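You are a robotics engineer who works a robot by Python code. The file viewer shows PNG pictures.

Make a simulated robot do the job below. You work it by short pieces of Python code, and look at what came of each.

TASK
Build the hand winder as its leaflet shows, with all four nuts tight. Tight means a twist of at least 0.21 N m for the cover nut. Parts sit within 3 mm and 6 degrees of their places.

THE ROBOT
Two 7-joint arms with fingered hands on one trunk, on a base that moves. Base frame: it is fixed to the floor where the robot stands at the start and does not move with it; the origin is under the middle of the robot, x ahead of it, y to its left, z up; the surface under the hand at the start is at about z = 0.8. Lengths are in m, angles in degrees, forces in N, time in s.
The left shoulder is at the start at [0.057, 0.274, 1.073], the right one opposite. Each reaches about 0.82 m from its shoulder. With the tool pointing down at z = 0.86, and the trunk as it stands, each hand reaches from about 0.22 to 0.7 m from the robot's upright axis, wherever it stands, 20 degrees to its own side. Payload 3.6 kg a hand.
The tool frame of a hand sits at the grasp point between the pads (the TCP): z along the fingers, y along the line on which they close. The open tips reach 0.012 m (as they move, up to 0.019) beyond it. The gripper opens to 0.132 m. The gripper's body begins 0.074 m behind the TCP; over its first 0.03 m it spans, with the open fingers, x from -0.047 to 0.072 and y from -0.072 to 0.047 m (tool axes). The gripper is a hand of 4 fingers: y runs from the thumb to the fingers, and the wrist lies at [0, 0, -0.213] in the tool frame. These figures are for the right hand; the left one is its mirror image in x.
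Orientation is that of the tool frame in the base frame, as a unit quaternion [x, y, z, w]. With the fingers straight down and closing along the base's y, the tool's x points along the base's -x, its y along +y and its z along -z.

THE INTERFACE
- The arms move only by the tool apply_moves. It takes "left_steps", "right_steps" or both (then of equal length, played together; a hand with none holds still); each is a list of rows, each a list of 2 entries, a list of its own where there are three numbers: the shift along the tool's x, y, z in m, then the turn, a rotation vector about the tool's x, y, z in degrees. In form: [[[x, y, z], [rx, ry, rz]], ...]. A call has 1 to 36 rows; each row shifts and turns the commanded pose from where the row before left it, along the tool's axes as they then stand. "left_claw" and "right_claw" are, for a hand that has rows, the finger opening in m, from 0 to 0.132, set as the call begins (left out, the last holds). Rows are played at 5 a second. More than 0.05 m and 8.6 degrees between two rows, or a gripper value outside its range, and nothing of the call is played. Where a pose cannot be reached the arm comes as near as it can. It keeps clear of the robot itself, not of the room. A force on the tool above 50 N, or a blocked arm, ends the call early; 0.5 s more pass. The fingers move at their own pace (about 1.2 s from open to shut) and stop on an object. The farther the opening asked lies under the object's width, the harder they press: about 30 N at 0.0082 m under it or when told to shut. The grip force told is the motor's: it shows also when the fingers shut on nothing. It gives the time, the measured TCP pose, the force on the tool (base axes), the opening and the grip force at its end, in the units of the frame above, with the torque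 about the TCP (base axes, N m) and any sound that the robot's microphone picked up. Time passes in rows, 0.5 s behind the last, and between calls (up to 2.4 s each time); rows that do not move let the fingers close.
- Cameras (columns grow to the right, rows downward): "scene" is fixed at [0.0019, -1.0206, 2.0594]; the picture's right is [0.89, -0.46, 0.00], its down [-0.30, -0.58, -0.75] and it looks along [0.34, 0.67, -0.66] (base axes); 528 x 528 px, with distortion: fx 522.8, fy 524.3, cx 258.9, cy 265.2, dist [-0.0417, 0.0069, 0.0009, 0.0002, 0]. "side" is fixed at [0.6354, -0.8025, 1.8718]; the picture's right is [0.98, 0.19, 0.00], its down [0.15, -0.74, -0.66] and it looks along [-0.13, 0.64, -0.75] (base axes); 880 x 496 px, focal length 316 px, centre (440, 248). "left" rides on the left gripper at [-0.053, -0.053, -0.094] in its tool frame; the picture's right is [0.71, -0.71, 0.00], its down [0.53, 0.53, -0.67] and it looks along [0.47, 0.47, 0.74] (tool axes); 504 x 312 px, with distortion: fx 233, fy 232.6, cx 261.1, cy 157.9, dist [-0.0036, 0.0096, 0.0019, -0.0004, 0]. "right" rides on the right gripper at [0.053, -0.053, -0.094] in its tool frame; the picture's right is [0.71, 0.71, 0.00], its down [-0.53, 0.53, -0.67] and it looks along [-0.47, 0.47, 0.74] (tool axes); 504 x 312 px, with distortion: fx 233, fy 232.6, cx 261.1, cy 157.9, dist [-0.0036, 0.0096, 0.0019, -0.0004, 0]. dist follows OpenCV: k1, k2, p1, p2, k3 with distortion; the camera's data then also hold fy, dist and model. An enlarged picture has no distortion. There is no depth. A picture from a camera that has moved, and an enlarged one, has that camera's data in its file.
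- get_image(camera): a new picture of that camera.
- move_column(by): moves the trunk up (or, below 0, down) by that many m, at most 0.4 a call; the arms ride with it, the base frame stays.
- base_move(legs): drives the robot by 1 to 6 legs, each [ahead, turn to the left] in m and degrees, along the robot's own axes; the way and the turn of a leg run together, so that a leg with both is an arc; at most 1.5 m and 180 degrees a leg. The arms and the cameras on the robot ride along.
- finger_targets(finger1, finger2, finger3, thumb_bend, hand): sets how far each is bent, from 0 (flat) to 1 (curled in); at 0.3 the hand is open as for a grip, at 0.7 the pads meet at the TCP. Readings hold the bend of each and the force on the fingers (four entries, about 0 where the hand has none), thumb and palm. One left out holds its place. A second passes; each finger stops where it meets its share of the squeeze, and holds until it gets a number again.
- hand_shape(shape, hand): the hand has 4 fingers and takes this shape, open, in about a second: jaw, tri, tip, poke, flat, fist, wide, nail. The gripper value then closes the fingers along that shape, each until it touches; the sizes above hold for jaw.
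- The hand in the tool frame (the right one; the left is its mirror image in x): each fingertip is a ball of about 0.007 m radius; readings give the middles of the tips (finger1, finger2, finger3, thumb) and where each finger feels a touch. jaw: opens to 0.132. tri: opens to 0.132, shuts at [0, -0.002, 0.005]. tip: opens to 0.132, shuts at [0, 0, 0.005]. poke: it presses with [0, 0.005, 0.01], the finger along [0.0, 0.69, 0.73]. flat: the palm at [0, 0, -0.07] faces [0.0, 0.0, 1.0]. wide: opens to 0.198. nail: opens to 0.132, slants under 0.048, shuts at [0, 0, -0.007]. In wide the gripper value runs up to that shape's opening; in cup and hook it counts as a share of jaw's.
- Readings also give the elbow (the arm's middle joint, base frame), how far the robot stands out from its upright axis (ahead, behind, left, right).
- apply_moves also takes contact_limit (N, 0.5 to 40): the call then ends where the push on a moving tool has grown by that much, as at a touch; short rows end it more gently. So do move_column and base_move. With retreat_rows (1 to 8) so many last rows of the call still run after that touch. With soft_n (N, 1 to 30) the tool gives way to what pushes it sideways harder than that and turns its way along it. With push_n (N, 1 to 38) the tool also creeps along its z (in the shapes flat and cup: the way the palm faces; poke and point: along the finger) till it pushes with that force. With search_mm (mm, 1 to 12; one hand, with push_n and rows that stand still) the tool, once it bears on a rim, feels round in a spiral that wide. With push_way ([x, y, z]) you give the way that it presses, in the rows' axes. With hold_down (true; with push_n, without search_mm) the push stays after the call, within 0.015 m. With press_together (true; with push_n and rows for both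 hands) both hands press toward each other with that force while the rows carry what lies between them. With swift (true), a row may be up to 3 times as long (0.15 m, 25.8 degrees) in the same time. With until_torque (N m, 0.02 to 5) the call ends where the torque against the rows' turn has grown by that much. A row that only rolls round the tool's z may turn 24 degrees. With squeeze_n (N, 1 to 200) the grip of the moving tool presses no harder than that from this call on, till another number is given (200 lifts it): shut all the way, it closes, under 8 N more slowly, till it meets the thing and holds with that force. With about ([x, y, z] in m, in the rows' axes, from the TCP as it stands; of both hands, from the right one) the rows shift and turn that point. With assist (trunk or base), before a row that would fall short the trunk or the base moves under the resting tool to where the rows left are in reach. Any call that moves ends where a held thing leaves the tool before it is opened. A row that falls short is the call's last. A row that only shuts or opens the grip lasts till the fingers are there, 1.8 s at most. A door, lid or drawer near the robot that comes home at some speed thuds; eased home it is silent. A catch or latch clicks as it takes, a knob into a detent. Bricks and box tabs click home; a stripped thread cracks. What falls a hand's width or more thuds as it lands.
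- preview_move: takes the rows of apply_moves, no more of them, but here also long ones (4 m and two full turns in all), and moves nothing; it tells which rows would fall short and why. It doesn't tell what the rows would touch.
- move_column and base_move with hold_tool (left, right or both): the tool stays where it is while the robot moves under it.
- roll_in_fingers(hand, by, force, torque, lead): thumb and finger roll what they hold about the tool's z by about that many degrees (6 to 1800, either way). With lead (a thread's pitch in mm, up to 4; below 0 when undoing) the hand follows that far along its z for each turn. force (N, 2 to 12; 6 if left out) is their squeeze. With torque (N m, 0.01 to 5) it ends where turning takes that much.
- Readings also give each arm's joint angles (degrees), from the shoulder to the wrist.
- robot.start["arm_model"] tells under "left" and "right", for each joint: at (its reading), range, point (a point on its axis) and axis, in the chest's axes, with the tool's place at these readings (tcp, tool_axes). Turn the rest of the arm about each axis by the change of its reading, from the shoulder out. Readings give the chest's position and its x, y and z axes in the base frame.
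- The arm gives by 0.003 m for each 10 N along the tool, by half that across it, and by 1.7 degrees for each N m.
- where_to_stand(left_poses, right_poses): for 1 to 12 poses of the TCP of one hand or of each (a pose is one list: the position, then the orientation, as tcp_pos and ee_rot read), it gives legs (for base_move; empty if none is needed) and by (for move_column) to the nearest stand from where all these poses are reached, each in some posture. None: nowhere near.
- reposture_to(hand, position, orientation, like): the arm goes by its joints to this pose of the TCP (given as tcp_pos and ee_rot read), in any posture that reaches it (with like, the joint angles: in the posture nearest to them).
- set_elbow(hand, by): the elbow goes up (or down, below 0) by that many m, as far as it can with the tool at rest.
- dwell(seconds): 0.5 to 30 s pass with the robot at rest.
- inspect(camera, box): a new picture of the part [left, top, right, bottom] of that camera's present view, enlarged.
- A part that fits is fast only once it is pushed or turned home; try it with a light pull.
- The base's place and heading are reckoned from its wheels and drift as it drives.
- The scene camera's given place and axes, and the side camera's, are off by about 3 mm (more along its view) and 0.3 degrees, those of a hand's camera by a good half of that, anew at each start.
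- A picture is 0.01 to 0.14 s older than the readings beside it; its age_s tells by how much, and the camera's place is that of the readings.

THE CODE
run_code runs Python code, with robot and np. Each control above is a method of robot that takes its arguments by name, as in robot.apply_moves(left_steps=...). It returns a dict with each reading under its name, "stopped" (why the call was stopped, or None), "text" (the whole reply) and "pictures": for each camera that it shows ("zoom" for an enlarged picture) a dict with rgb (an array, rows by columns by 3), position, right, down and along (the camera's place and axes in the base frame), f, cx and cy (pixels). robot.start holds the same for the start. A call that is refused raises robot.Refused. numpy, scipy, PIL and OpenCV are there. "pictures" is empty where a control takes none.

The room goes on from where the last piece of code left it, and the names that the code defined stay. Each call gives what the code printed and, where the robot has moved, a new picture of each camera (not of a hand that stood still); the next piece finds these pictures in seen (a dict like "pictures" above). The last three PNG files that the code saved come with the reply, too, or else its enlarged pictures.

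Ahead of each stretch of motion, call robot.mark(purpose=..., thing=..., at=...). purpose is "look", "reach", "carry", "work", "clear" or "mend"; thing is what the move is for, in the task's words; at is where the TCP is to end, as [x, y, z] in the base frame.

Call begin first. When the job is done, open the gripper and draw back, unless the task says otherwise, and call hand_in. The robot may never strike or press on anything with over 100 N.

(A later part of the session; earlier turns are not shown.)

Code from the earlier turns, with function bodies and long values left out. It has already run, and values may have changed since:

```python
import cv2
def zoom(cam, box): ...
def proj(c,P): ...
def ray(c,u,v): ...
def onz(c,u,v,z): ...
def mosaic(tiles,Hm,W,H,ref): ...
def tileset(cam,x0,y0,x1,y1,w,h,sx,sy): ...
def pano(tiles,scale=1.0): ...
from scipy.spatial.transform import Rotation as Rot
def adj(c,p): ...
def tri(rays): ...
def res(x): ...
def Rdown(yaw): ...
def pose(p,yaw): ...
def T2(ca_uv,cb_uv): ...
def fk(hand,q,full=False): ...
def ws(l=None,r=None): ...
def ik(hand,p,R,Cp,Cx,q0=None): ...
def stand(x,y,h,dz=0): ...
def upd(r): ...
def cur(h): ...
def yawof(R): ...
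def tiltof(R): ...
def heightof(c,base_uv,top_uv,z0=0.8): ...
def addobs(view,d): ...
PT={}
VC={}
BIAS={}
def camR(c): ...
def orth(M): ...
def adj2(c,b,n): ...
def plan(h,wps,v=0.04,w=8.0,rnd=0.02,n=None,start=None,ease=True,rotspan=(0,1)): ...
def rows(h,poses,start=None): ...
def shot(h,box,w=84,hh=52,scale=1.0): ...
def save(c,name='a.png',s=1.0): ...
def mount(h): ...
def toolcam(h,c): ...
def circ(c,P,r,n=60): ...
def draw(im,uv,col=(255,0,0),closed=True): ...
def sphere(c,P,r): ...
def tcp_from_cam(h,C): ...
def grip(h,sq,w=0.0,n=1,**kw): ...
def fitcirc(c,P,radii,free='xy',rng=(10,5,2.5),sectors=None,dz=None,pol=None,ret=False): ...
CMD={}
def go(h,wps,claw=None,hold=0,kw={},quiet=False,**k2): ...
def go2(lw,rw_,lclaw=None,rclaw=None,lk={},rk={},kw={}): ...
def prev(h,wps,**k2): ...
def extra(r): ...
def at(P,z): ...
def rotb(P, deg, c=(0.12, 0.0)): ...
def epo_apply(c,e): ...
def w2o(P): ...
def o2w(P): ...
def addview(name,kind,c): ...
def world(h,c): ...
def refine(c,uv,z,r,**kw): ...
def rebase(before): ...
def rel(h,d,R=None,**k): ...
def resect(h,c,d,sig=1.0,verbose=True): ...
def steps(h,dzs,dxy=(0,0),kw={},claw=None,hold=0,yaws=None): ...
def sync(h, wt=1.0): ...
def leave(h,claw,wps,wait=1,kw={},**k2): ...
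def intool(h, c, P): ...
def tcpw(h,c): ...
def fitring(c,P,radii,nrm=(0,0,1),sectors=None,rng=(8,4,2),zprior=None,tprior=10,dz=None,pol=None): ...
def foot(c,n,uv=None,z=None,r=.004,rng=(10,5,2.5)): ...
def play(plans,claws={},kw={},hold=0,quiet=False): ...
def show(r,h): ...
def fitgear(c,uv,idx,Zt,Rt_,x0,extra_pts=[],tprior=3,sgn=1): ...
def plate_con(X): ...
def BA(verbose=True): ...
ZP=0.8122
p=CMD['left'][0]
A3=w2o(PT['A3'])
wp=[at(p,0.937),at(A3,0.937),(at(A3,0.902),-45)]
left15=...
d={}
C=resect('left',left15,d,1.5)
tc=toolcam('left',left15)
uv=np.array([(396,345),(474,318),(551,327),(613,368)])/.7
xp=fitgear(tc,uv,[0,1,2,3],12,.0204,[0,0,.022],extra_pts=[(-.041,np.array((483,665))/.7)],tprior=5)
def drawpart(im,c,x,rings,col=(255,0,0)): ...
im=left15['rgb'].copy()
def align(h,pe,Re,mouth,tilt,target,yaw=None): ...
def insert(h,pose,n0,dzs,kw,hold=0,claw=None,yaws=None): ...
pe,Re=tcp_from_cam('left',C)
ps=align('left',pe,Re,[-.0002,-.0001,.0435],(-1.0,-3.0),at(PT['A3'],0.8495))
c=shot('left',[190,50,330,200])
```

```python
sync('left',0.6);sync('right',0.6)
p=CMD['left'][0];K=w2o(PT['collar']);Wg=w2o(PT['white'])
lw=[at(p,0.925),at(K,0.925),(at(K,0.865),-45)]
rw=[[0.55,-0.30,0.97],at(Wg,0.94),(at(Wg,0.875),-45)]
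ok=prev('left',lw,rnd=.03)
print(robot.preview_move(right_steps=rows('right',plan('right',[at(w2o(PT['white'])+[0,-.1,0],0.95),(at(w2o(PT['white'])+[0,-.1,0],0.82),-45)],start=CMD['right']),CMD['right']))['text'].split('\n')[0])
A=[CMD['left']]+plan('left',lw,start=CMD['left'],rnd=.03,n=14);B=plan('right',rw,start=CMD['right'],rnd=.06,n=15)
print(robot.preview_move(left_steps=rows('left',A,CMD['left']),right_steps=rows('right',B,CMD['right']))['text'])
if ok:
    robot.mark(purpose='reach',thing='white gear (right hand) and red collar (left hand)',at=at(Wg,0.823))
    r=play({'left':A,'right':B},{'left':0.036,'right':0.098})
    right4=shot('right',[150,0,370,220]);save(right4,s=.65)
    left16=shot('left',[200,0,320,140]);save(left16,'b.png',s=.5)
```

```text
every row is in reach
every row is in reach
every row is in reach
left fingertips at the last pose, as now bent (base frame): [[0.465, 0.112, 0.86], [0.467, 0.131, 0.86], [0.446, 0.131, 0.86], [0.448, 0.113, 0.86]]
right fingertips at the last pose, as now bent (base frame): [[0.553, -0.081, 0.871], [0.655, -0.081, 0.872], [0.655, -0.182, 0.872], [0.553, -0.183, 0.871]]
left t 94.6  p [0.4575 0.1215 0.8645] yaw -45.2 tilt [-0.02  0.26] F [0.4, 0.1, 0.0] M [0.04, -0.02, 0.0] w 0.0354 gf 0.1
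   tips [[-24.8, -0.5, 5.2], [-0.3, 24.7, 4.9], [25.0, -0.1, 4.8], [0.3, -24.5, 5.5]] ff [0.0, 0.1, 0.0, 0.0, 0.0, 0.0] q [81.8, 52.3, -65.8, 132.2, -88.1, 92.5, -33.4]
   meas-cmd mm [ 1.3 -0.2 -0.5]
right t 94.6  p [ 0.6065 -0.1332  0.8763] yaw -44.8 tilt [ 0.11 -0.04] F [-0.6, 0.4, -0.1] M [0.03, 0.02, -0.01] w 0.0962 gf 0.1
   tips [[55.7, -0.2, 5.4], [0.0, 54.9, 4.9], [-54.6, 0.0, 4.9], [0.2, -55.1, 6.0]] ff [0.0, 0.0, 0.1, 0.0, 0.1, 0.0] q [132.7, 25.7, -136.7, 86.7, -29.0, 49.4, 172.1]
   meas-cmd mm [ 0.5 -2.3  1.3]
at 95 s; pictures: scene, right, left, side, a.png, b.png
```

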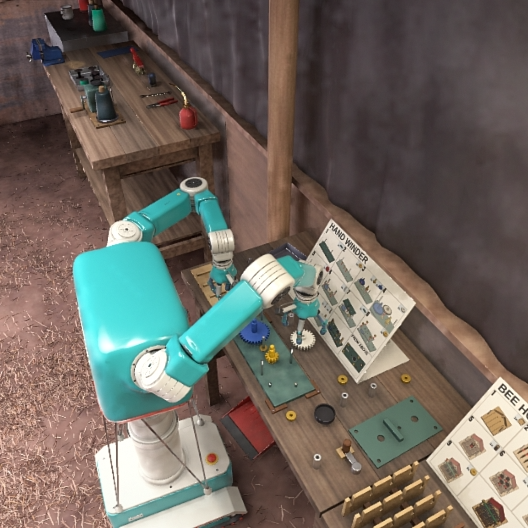

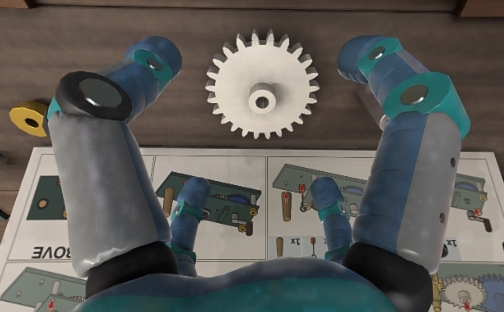

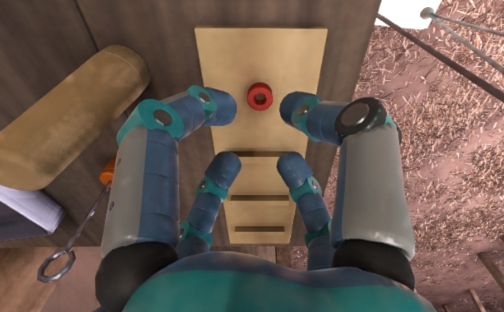

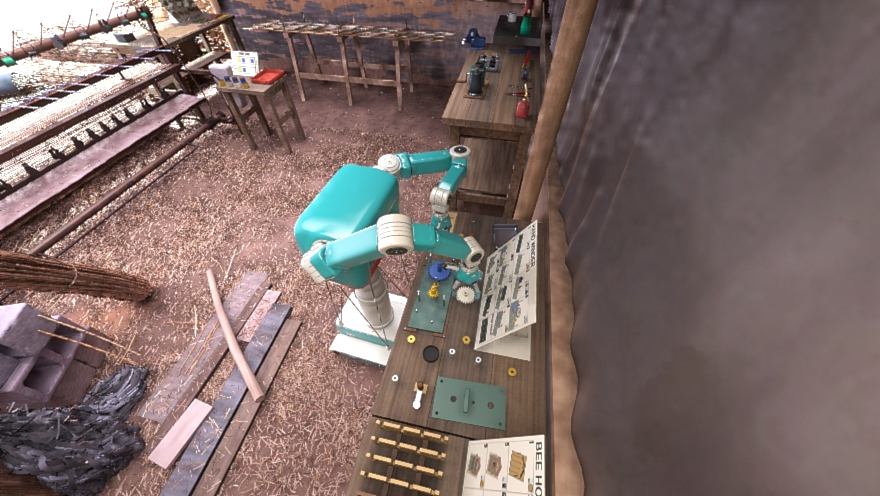

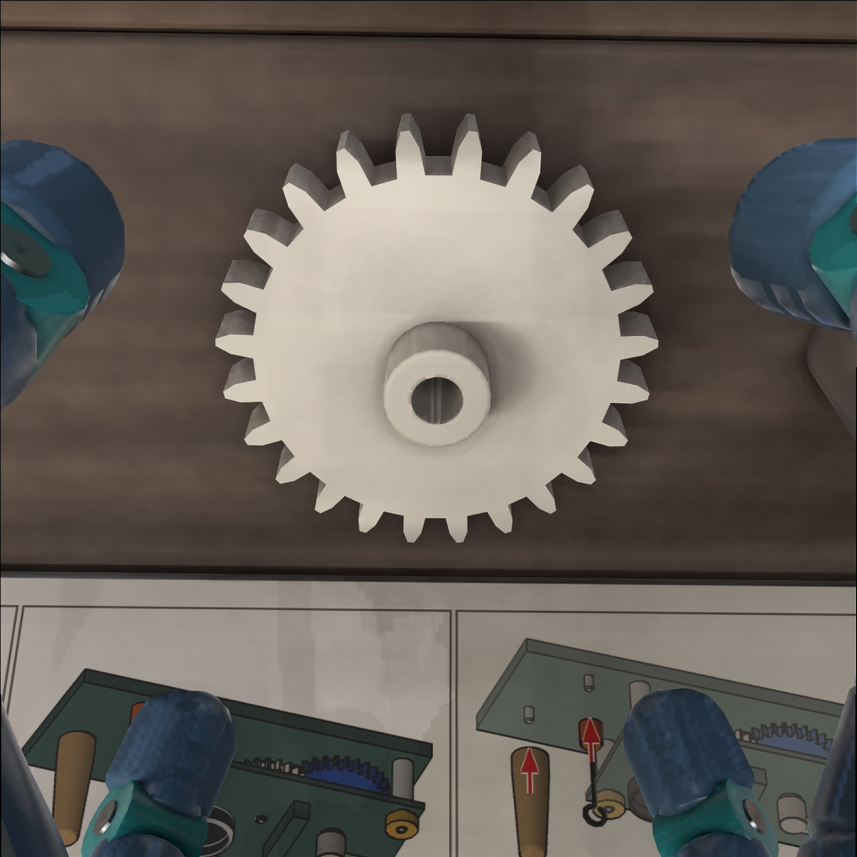

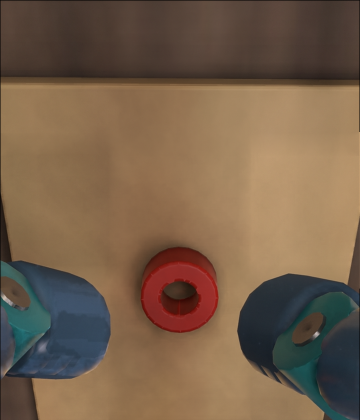

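```python
right4['sig']=1.5;left16['sig']=1.5
addview('right4','right',right4);addobs('right4',dict(white=np.array((436.5,400.5))/.65))
addview('left16','left',left16);addobs('left16',dict(collar=np.array((179,296))/.5))
BA(2)
print(PT['white'],PT['collar'])
uv=np.array([(405,133),(472,133),(536,151),(591,186),(631,236),(652,290),(657,344),(648,397),(626,442),(592,481),(552,511),(508,531),(461,542),(412,541),(363,531),(318,511),(279,480),(246,441),(224,394),(216,342),(222,288),(245,234),(285,184),(340,149)])/.65
C=VC['right4']
for sg in(1,-1):
    xw=fitgear(C,uv,range(24),24,.0384,[.606,-.13,.8212],extra_pts=[(.010,np.array((436.5,400.5))/.65)],tprior=.1,sgn=sg)
print(tcp_from_cam('right',C)[0],tcpw('right',right4)[0])
```

```text
left [ 0.8 -1.7 -1.7] [-0.07  0.19 -0.01]
right [-0.6  0.4  0.7] [-0.12  0.07  0.13]
right4 [1.1 0.  0.6] [ 0.   -0.08  0.  ]
left16 [-0.4 -0.1 -0. ] [-0.01  0.02  0.01]
epoch [0.0014 0.3837] 0.0011579404572682373
bad []
[ 0.6057 -0.1303  0.8316] [0.4558 0.122  0.8126]
gear [ 658.6 -129.3  711.6] tilt [-8.99  0.  ] phase -187.1 rms 267.6
gear [ 604.3 -130.2  823. ] tilt [ 0.08 -0.03] phase -172.5 rms 1.4
[ 0.6041 -0.1306  0.8775] [ 0.6047 -0.1317  0.8766]
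at 95 s; pictures: none, as the robot has not moved
```

```python
p=CMD['right'][0];d=np.array([0.0004,0.0004,-0.0528])
R0=CMD['right'][1];pl=[]
n=13
for i in range(1,n+1):
    a_=min(1,i/11);u=np.clip((i-3)/(n-3),0,1);u=u*u*(3-2*u)
    pl.append((p+d*u,Rot.from_euler('z',90*a_,degrees=True)*R0))
print(robot.preview_move(right_steps=rows('right',pl,CMD['right']))['text'].split('\n')[0])
r=play({'right':pl})
c=shot('right',[150,40,370,220]);save(c,s=.6)
```

```text
every row is in reach
right t 97.6  p [ 0.6055 -0.1315  0.8236] yaw 45.2 tilt [0.21 0.09] F [0.3, -0.6, 0.3] M [0.0, -0.01, -0.02] w 0.0962 gf 0.1
   tips [[55.7, -0.2, 5.4], [0.0, 54.9, 4.9], [-54.6, 0.0, 4.9], [0.2, -55.1, 6.0]] ff [0.0, 0.0, 0.1, 0.0, 0.0, 0.0] q [118.0, 30.7, -121.7, 86.7, -53.7, 52.8, 97.4]
   meas-cmd mm [-0.9 -1.   1.4]
at 98 s; pictures: scene, right, side, a.png
```

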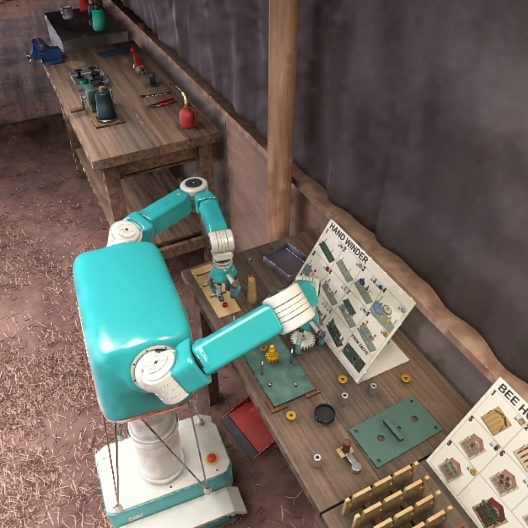

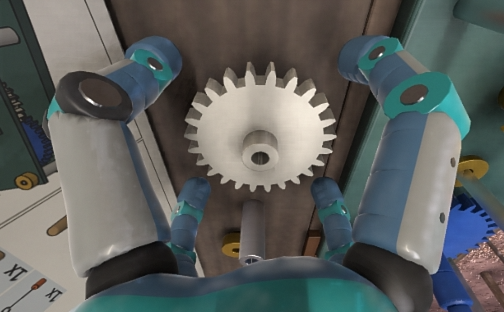

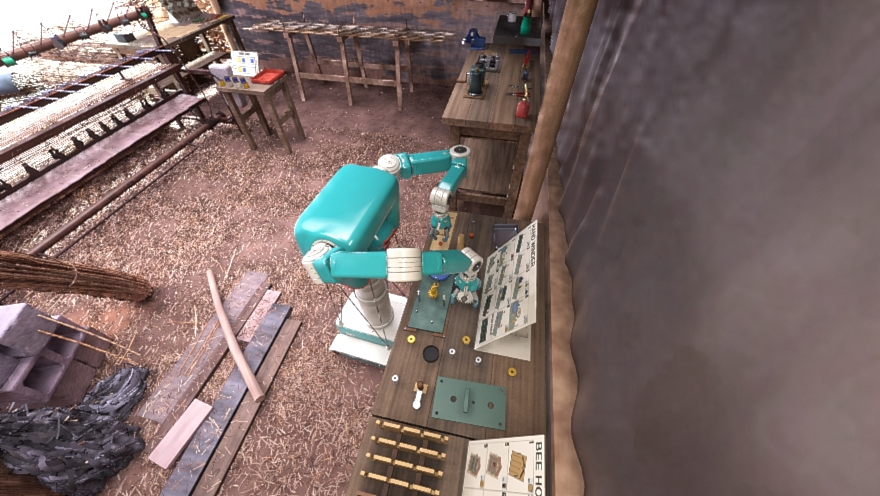

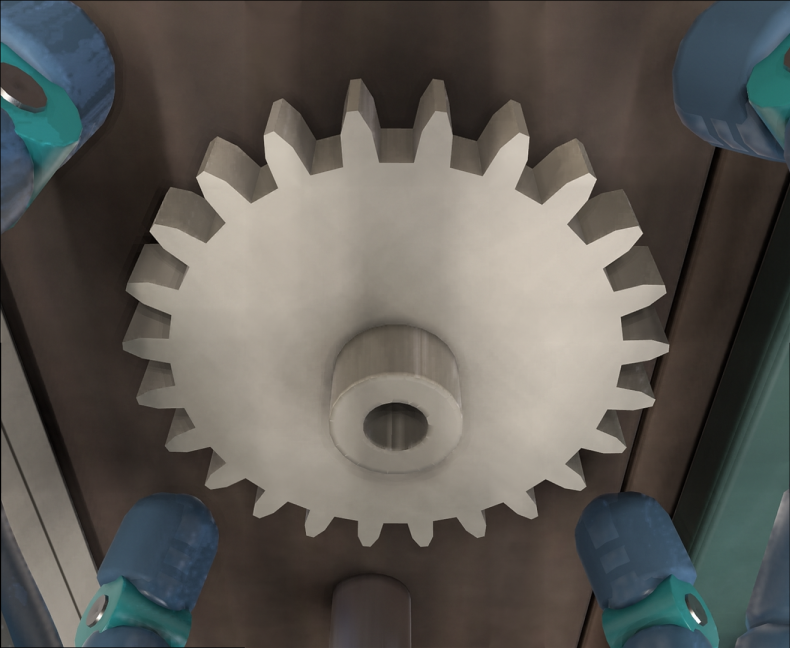

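```python
right5=c;right5['sig']=1.5
uv5=np.array([(352,112),(442,113),(524,135),(594,177),(641,231),(665,290),(668,348),(654,402),(624,449),(583,488),(535,516),(481,536),(424,546),(367,546),(310,536),(256,515),(207,486),(167,447),(138,399),(123,345),(127,286),(152,228),(200,174),(270,133)])/.6
uv4=np.array([(405,133),(472,133),(536,151),(591,186),(631,236),(652,290),(657,344),(648,397),(626,442),(592,481),(552,511),(508,531),(461,542),(412,541),(363,531),(318,511),(279,480),(246,441),(224,394),(216,342),(222,288),(245,234),(285,184),(340,149)])/.65
addview('right5','right',right5);addobs('right5',dict(white=np.array((396,426))/.6))
for i in range(0,24,3):
    addobs('right4',{f'wt{i}':uv4[i]});addobs('right5',{f'wt{i}':uv5[(i+6)%24]})
BA(2)
W=np.array([PT[f'wt{i}'] for i in range(0,24,3)]);print(W.mean(0),np.linalg.norm((W-W.mean(0))[:,:2],axis=1).mean(),PT['white'])
tc=toolcam('right',right5)
Rw_=np.linalg.norm((W-W.mean(0))[:,:2],axis=1).mean()
xw=fitgear(tc,uv5,range(24),24,Rw_,[0,0,.003],extra_pts=[(-.010,np.array((396,426))/.6)],tprior=.5)
im=right5['rgb'].copy()
for T in right5['tips']: draw(im,sphere(tc,T,.008),(0,255,0))
save(im,s=.5)
```

```text
left [ 1.  -1.5 -1.6] [-0.08  0.18 -0.01]
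right [-0.2  0.2  0.6] [-0.11  0.06  0.14]
left16 [-0.5 -0.1 -0. ] [-0.    0.03  0.01]
right5 [-0.1 -0.6  0.2] [-0.02 -0.02  0.  ]
epoch [-0.0443  0.2629] -0.00637510732603035
bad []
[ 0.6055 -0.1298  0.8202] 0.03902261369618731 [ 0.6054 -0.13    0.8315]
gear [-1.3  0.7  2.5] tilt [ 0.4  -0.08] phase -52.1 rms 1.5
at 98 s; pictures: a.png
```

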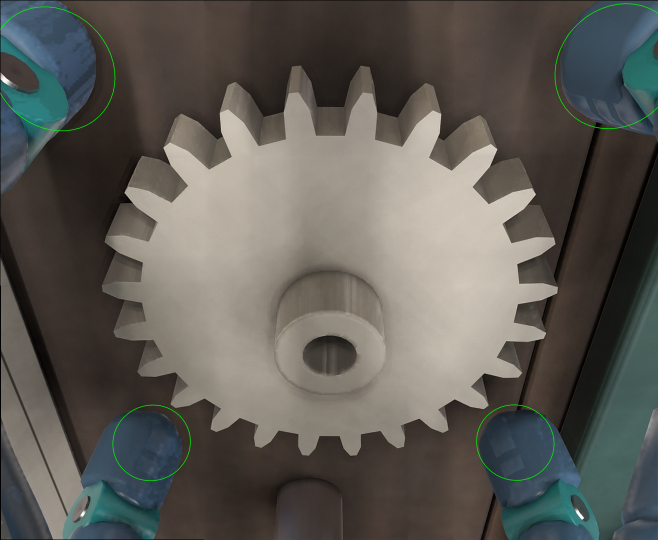

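```python
r=grip('right',8,n=2)
c=shot('right',[150,40,370,220]);save(c,s=.6)
```

```text
right t 99.8  p [ 0.6054 -0.1314  0.8235] yaw 45.2 tilt [0.21 0.09] F [0.7, -0.1, -0.6] M [0.01, 0.0, 0.0] w 0.063 gf 7.5
   tips [[40.2, 0.3, 4.3], [0.4, 34.6, 4.3], [-40.2, 0.4, 5.2], [-0.1, -36.0, 4.1]] ff [7.3, 5.8, 7.2, 0.1, 3.1, 0.1] q [118.0, 30.7, -121.7, 86.7, -53.7, 52.8, 97.5]
  >> left_mean force: [0.02, 0.04, -0.08]
  >> right_mean force: [0.17, 0.01, 0.08]
  >> right_touch: [[0.0372, 0.0013, 0.0046], [0.0001, 0.0341, 0.0048], [-0.0377, 0.0012, 0.005], [-0.0005, -0.0361, 0.004]]
at 100 s; pictures: scene, right, side, a.png
```

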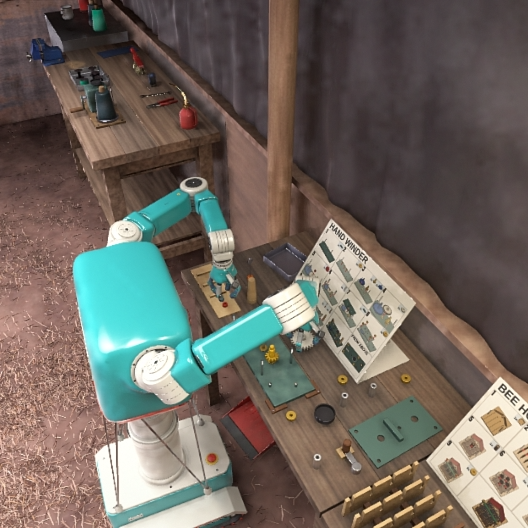

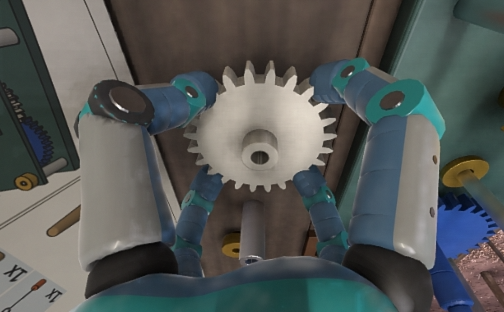

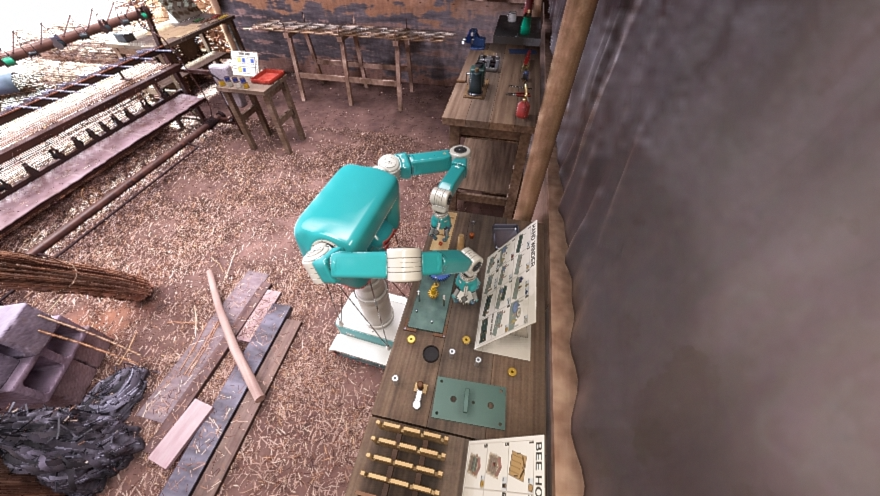

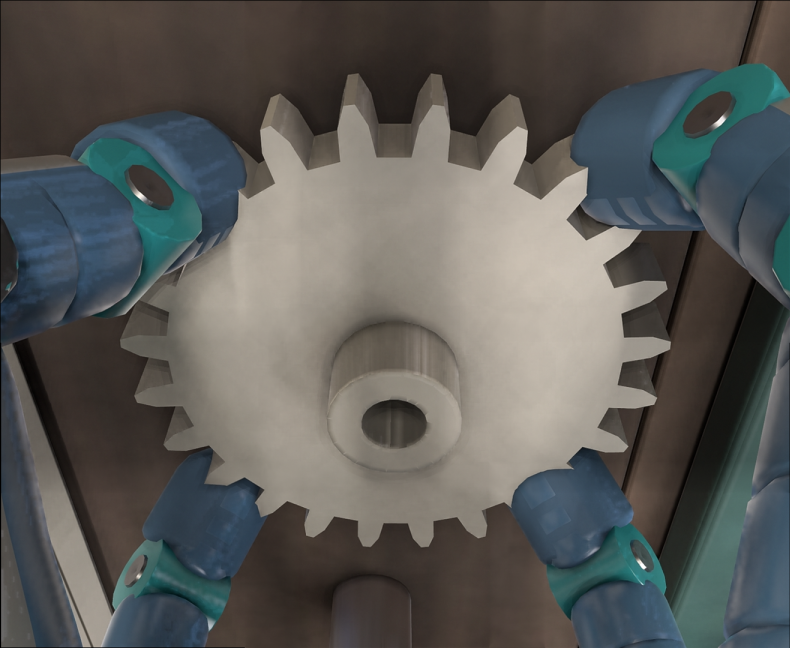

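```python
sync('right',0.6)
p=CMD['right'][0];A2=w2o(PT['A2'])
wp=[at(p,0.916),at(A2,0.916),(at(A2,0.899),40)]
if prev('right',wp,rnd=.025):
    robot.mark(purpose='carry',thing='white gear to the middle axle',at=at(A2,0.839))
    r=go('right',wp,rnd=.025,v=0.03)
    right6=shot('right',[120,0,400,240]);save(right6,s=.6)
    sd=zoom('side',[415,255,460,305]);save(sd,'b.png')
```

```text
every row is in reach
right t 103.0  p [ 0.4831 -0.1041  0.8995] yaw 40.1 tilt [0.47 0.05] F [-0.7, -0.9, -0.9] M [0.03, -0.01, 0.01] w 0.0622 gf 8.4
   tips [[40.2, 0.3, 4.3], [0.4, 34.6, 4.3], [-40.2, 0.4, 5.2], [-0.1, -36.0, 4.1]] ff [7.6, 5.9, 7.7, 0.0, 3.1, 0.0] q [136.6, 37.1, -120.0, 114.8, -52.1, 48.3, 120.3]
   meas-cmd mm [ 0.3 -0.   0.5]
  >> right_touch: [[0.038, 0.0011, 0.0046], [0.0005, 0.0332, 0.0054], [-0.0383, -0.0004, 0.0047], [0.0004, -0.035, 0.0041]]
at 103 s; pictures: scene, right, side, a.png, b.png
```

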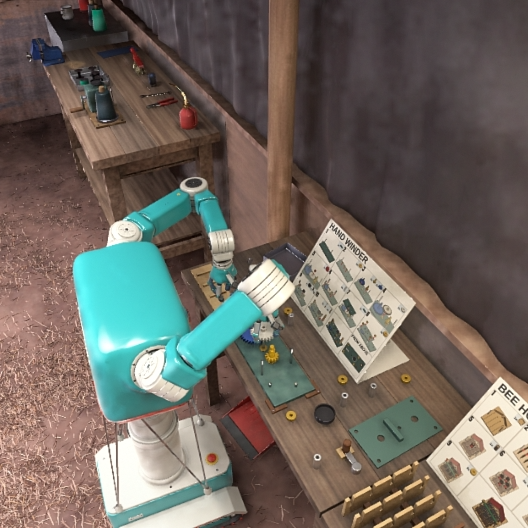

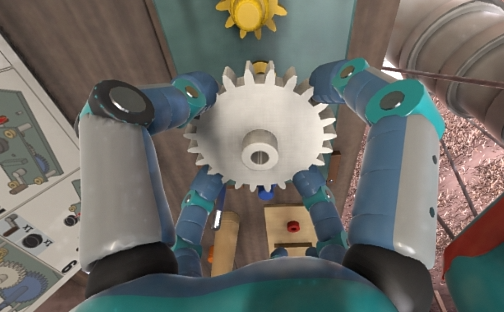

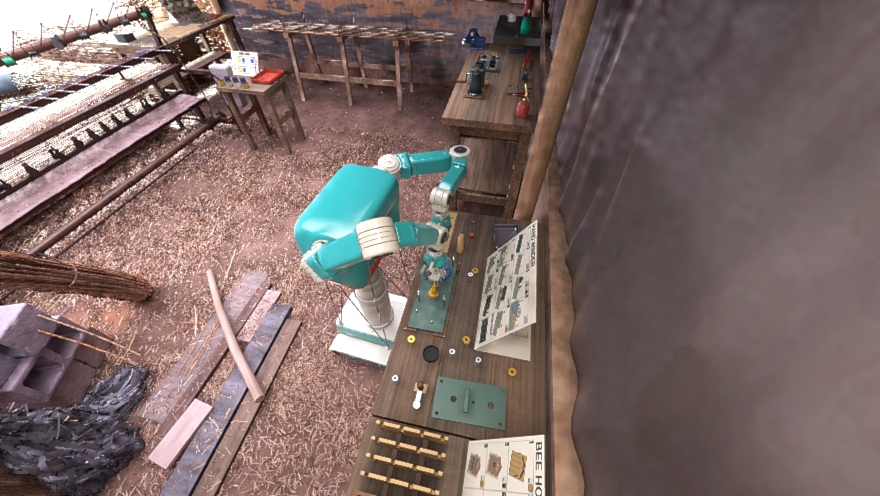

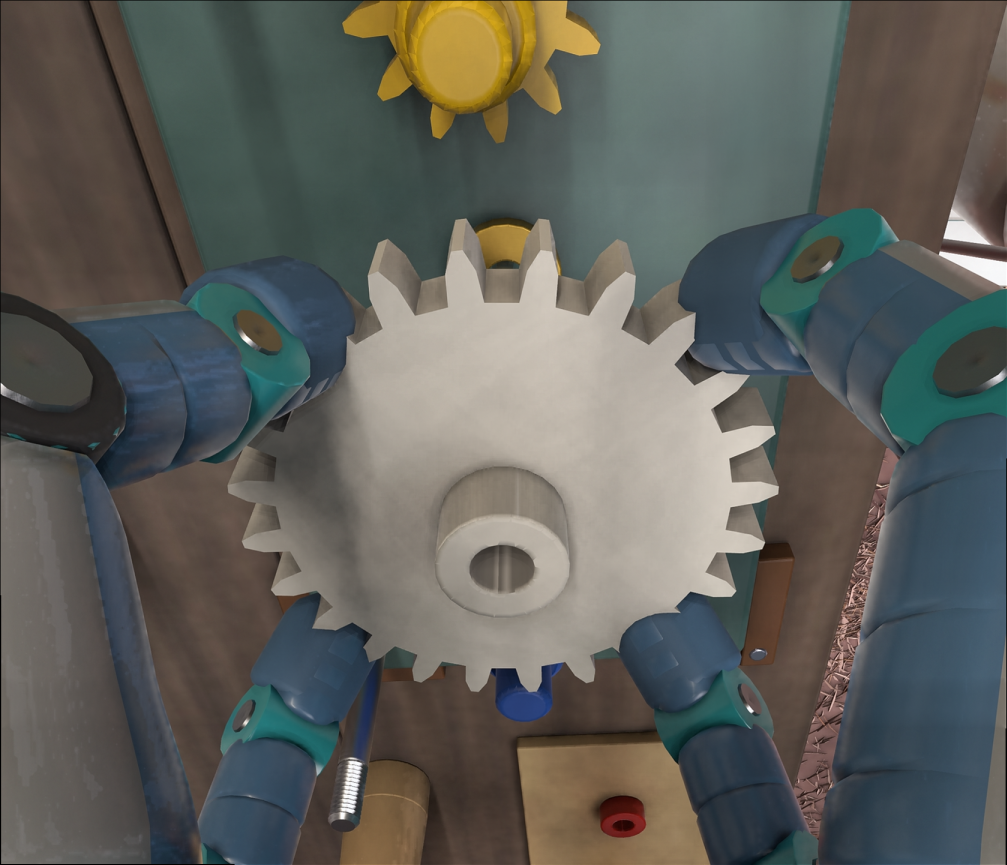

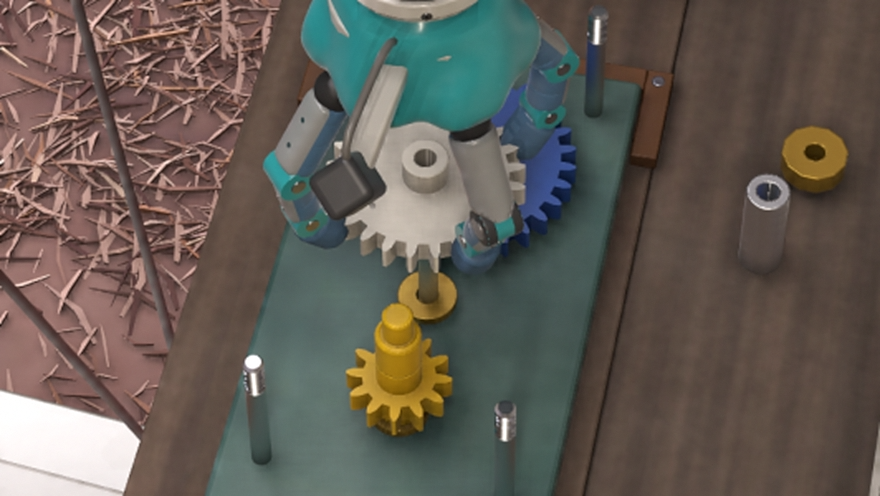

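```python
c=world('right',right6);right6['sig']=1.5;d={}
for n,uv,r_ in [('S2',(343,826),.003),('j1',(759,654),.0024)]:
    d[n]=refine(c,np.array(uv)/.6,PT[n][2],r_);print(n,proj(c,PT[n]))
d['collar']=np.array((623,822))/.6;print(proj(c,PT['collar']))
uvy=np.array([(344,26),(381,98),(437,138),(501,141),(560,111),(600,47)])/.6
xy_=fitgear(c,uvy,range(6),12,.0204,[.4826,-.1584,.8365],tprior=.1)
addview('right6','right',right6);addobs('right6',d)
d[tuple(at(PT['A3'],xy_[2]))]=proj(c,xy_[:3])
C=resect('right',right6,d,1.5)
xy_=fitgear(C,uvy,range(6),12,.0204,[.4826,-.1584,.8365],tprior=.1)
fitcirc(C,at(PT['A2'],ZP+.004),[.012],'xy',sectors=[[(50,130)]],rng=(12,6,3))
tc=toolcam('right',right6)
uv=np.array([(455,251),(548,251),(633,274),(774,429),(777,488),(763,543),(732,592),(590,681),(533,691),(475,691),(418,680),(274,591),(244,543),(229,487),(371,274)])/.6
xw=fitgear(tc,uv,[0,1,2,5,6,7,8,11,12,13,14,17,18,19,23],24,.0387,[0,0,.002],extra_pts=[(-.0105,np.array((502,569))/.6)],tprior=2)
pe,Re=tcp_from_cam('right',C);print(pe,tcpw('right',right6)[0],yawof(Re),tiltof(Re))
mouth=xw[:3]+.02*np.array([xw[3],xw[4],1]);print('mouth',pe+Re.apply(mouth),PT['A2'])
cs=adj2(sd,BIAS['side'],np.zeros(6))
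for u in [(569,131),(575,152),(575,174),(569,195),(560,214),(545,230),(526,243)]:
    q=onz(cs,*u,0.8245)-PT['A1'];print(np.hypot(*q[:2]).round(4),(np.degrees(np.arctan2(q[1],q[0]))%12).round(1),end='; ')
```

```text
ref [ 572. 1377.] [ 571.5 1375.8] [0.003] 1.00
S2 [ 574.2978 1367.834 ]
  ref [1265. 1090.] [1264.2 1090.9] [0.0026] 0.96
j1 [1263.0941 1091.0394]
[1038.7574 1375.5171]
gear [ 482.  -159.3  841.7] tilt [-0. -0.] phase 6.2 rms 1.1
resect [ 0.5  1.4 -1.7] [0.1  0.1  0.06] res [-0.2 -2.9  0.6 -0.7  0.2  3.1 -0.3  0.7]
gear [ 482.2 -157.6  840.1] tilt [-0. -0.] phase 6.3 rms 1.1
fit [ 0.4824 -0.1034  0.8162] [0.012] inl 1.00 13
gear [-0.6 -0.3  1.5] tilt [0.22 0.3 ] phase -52.5 rms 1.9
[ 0.4816 -0.1028  0.8974] [ 0.4822 -0.1041  0.8992] 40.12859767309293 [0.4787 0.1032]
mouth [ 0.4823 -0.1026  0.8759] [ 0.4827 -0.1038  0.8663]
0.0481 5.1; 0.0482 3.8; 0.0484 2.4; 0.0486 1.3; 0.0496 1.3; 0.0499 1.6; 0.0501 2.0;
at 103 s; pictures: none, as the robot has not moved
```

```python
dz=[-.003]*3+[-.0018]*4+[-.005]*6+[-.003]+[-.0014]*7
r=steps('right',dz,dxy=(0.0002,-0.0006),yaws=[0.9]+[0]*(len(dz)-1),kw=dict(contact_limit=3))
c=shot('right',[170,0,350,200]);save(c,s=.6)
```

```text
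right t 105.8 STOPPED p [ 0.483  -0.105   0.8681] yaw 41.0 tilt [ 0.25 -0.03] F [1.3, 2.1, -0.5] M [0.01, -0.01, 0.01] w 0.0622 gf 8.1
   tips [[40.2, 0.3, 4.3], [0.4, 34.6, 4.3], [-40.2, 0.4, 5.2], [-0.1, -36.0, 4.1]] ff [8.0, 6.8, 8.4, 0.0, 3.5, 0.1] q [133.8, 34.3, -122.0, 114.9, -55.2, 44.3, 121.3]
   meas-cmd mm [ 0.  -0.3 28.1]
  >> right_touch: [[0.0377, 0.0005, 0.0048], [0.0014, 0.0333, 0.005], [-0.0379, -0.0001, 0.0046], [0.0, -0.0353, 0.004]]
  >> stopped in row 12 (right hand): the force on the tool changed by as much as was asked; the commanded pose now lies on the row's line, as far along as the tool got
at 106 s; pictures: scene, right, side, a.png
```

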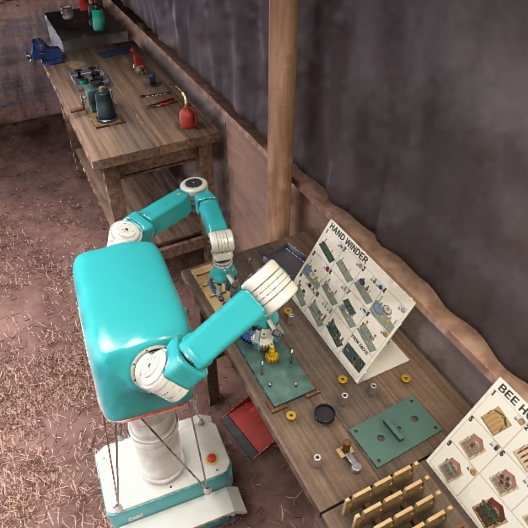

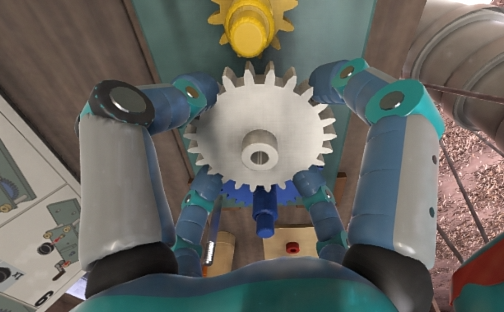

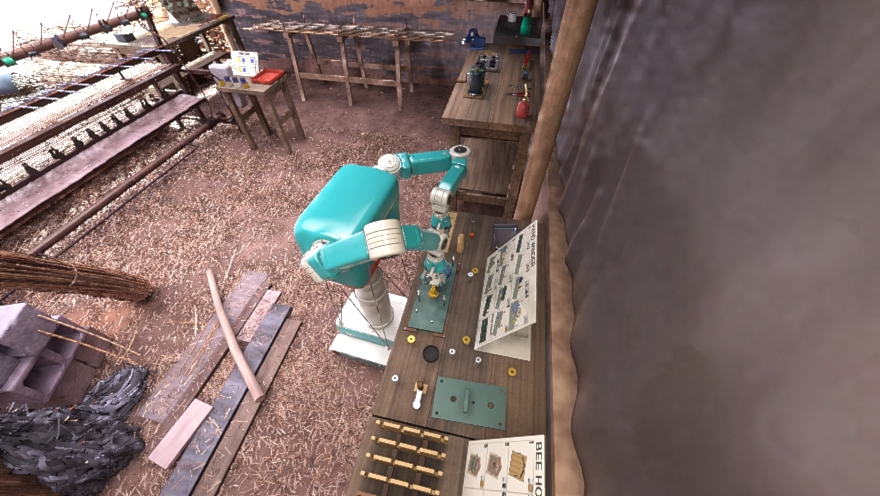

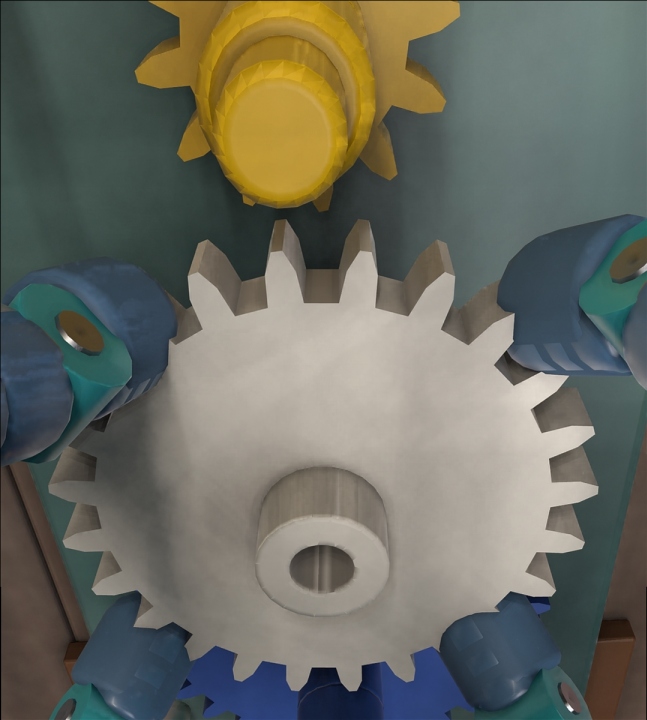

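```python
dz=[-.002]+[-.005]*3+[-.003]+[-.0014]*7
r=steps('right',dz,dxy=(0.0004,0.0007),kw=dict(contact_limit=4))
c=shot('right',[170,0,350,200]);save(c,s=.6)
```

```text
right t 109.0 STOPPED p [ 0.4815 -0.1032  0.8411] yaw 41.0 tilt [ 0.19 -0.17] F [0.5, -0.5, 0.8] M [-0.07, 0.0, -0.01] w 0.0622 gf 8.1
   tips [[40.2, 0.3, 4.3], [0.4, 34.6, 4.3], [-40.2, 0.4, 5.2], [-0.1, -36.0, 4.1]] ff [9.0, 6.6, 9.0, 0.0, 4.0, 0.0] q [131.7, 31.2, -124.1, 114.5, -58.0, 40.5, 123.6]
   meas-cmd mm [-1.9  1.1  2.8]
  >> right_touch: [[0.0378, 0.0007, 0.0042], [0.0014, 0.0341, 0.0056], [-0.038, 0.0, 0.0049], [-0.0001, -0.0349, 0.0028]]
  >> stopped in row 12 (right hand): the force on the tool changed by as much as was asked; the commanded pose now lies on the row's line, as far along as the tool got
at 109 s; pictures: scene, right, side, a.png
```

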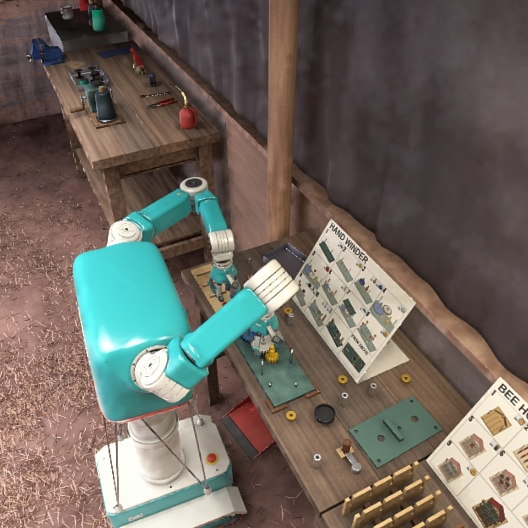

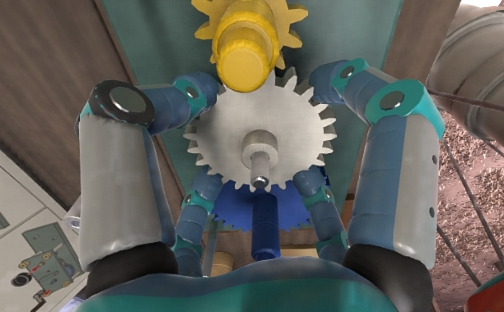

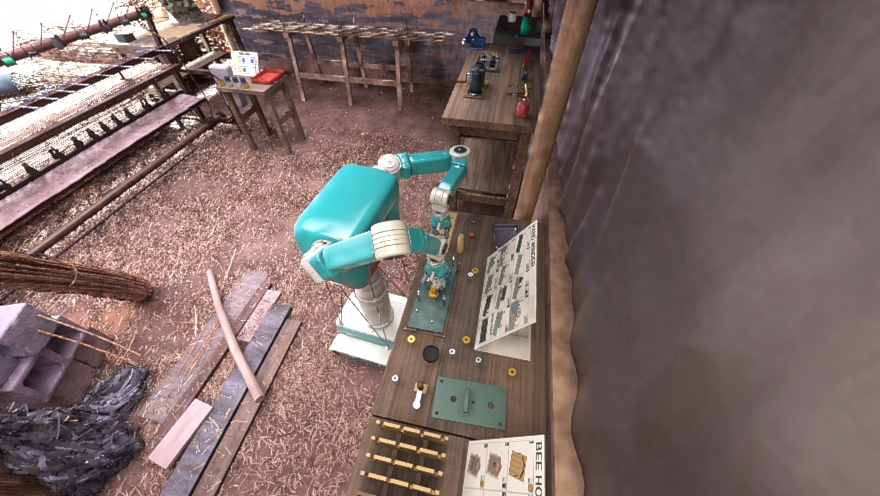

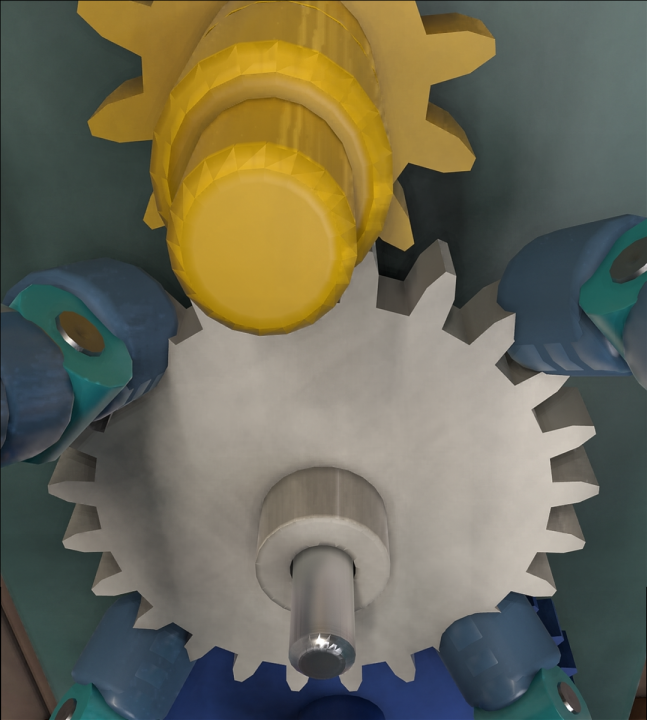

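```python
tc=toolcam('right',c)
ax=np.array([xw[0],xw[1],0]);dn=np.array([0,0,1.])
for n,u in dict(post=(323,661),hub=(322.5,569)).items():
    print(n,tri([(ax,dn),(tc['position'],ray(tc,u[0]/.6,u[1]/.6))])*1e3)
cw=world('right',c)
print('yellow top',tri([(PT['A3'],dn),(cw['position'],ray(cw,261/.6,252/.6))]))
uvy=np.array([(78,12),(90,127),(148,222),(407,248),(473,162),(495,48)])/.6
xy_=fitgear(cw,uvy,[0,1,2,5,6,7],12,.0208,[.4826,-.1584,.8365],tprior=1)
print('white wheel top',tcpw('right',c)[0][2]-xw[2])
sd=zoom('side',[418,265,452,305]);save(sd,'b.png')
```

```text
post [ -0.5926  -0.3271 -26.1799]
hub [-0.6249 -0.3599 -9.7758]
yellow top [ 0.4819 -0.1577  0.8833]
gear [ 481.9 -156.9  838.9] tilt [0.74 0.94] phase -23.9 rms 3.9
white wheel top 0.8394413633867615
at 109 s; pictures: b.png
```

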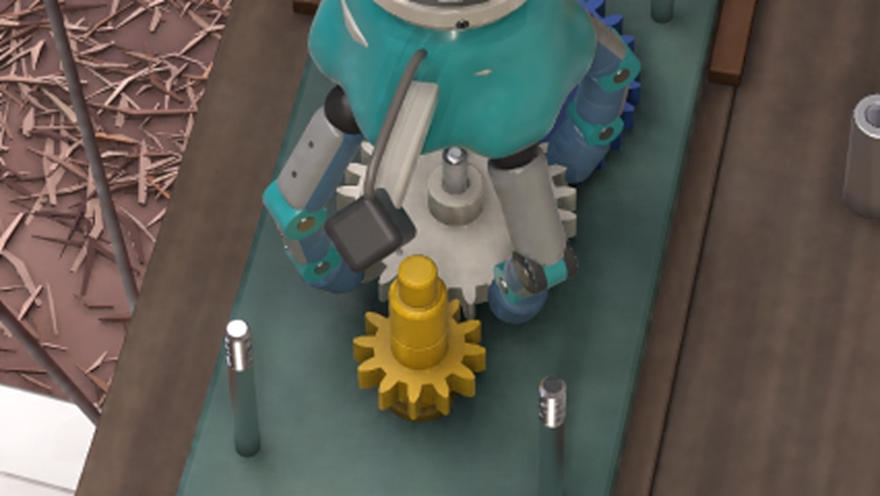

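```python
robot.mark(purpose='clear',thing='white gear',at=CMD['right'][0].tolist())
r=steps('right',[0],claw=0.094)
c=shot('right',[170,0,350,200]);save(c,s=.6)
```

```text
right t 110.3  p [ 0.4821 -0.104   0.8406] yaw 41.0 tilt [ 0.15 -0.07] F [-0.3, 0.1, 0.2] M [-0.03, 0.04, 0.06] w 0.0962 gf 0.1
   tips [[54.0, 0.7, 6.1], [0.3, 55.7, 5.5], [-54.2, -0.2, 4.5], [0.3, -54.6, 4.0]] ff [0.1, 0.6, 0.0, 0.0, 0.0, 0.1] q [131.6, 31.2, -124.1, 114.5, -58.1, 40.4, 123.5]
   meas-cmd mm [ 0.6 -0.8 -0.5]
  >> left_mean force: [0.04, -0.13, 0.16]
  >> right_mean force: [-0.1, -0.14, 0.89]
  >> right_touch: [-, [-0.0047, 0.0585, 0.0118], -, -]
at 110 s; pictures: scene, right, side, a.png
```

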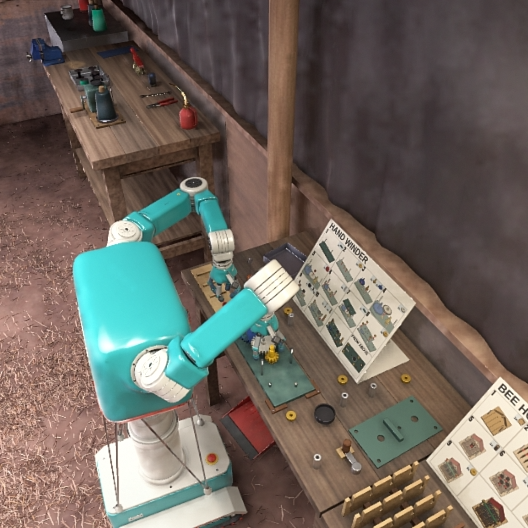

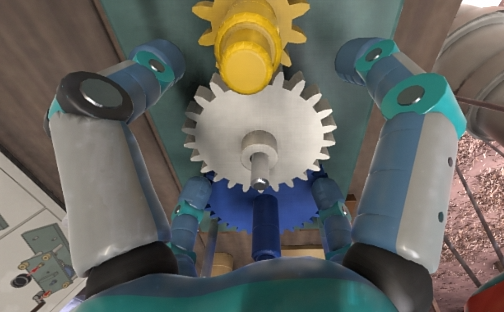

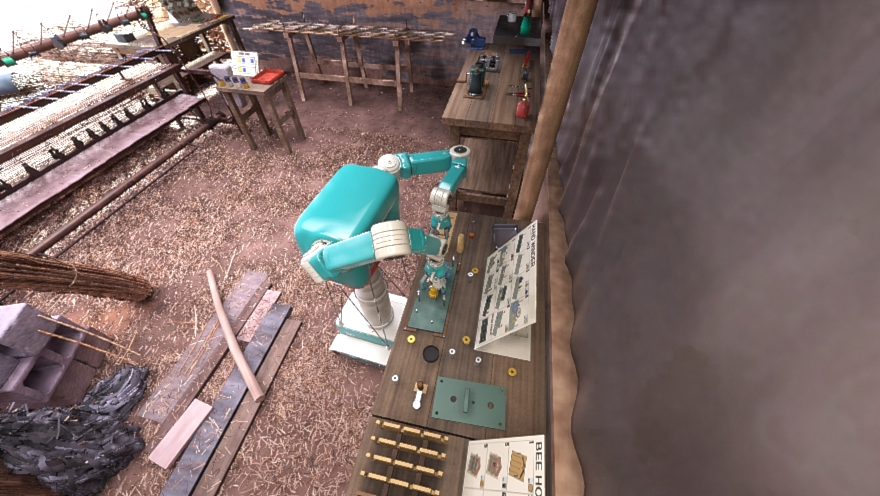

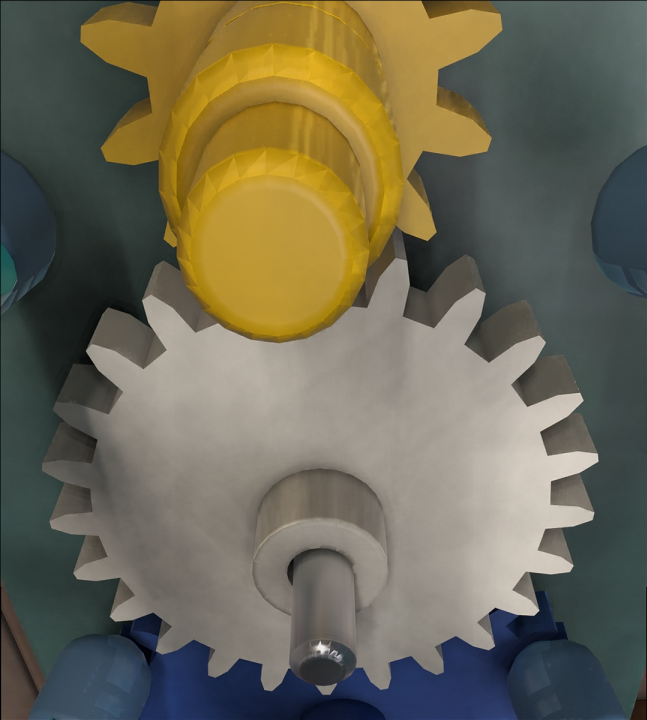

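```python
sd=zoom('side',[418,262,452,305]);save(sd,'a.png')
sc=zoom('scene',[235,315,295,375]);save(sc,'b.png')
cs=adj2(sd,BIAS['side'],np.zeros(6));cc=adj2(sc,BIAS['scene'],np.zeros(6))
for cam_,name in((cs,'a.png'),(cc,'b.png')):
    im=cam_['rgb'].copy()
    draw(im,circ(cam_,at(PT['A3'],0.8766),.005));draw(im,circ(cam_,at(PT['A3'],0.8365),.0208));draw(im,circ(cam_,at(PT['A3'],0.8162),.012))
    draw(im,circ(cam_,at(PT['A2'],0.8469),.009));draw(im,circ(cam_,at(PT['A2'],0.8365),.0387));draw(im,circ(cam_,PT['A2'],.003))
    draw(im,circ(cam_,at(PT['A1'],0.8245),.0475));draw(im,circ(cam_,at(PT['A1'],0.877),.005))
    for n in('S3','S4'): draw(im,circ(cam_,PT[n],.003))
    save(cv2.resize(im,None,fx=1.5,fy=1.5) if name=='b.png' else cv2.resize(im[:,200:680],None,fx=1.7,fy=1.7),name)
```

```text
at 110 s; pictures: a.png, b.png
```

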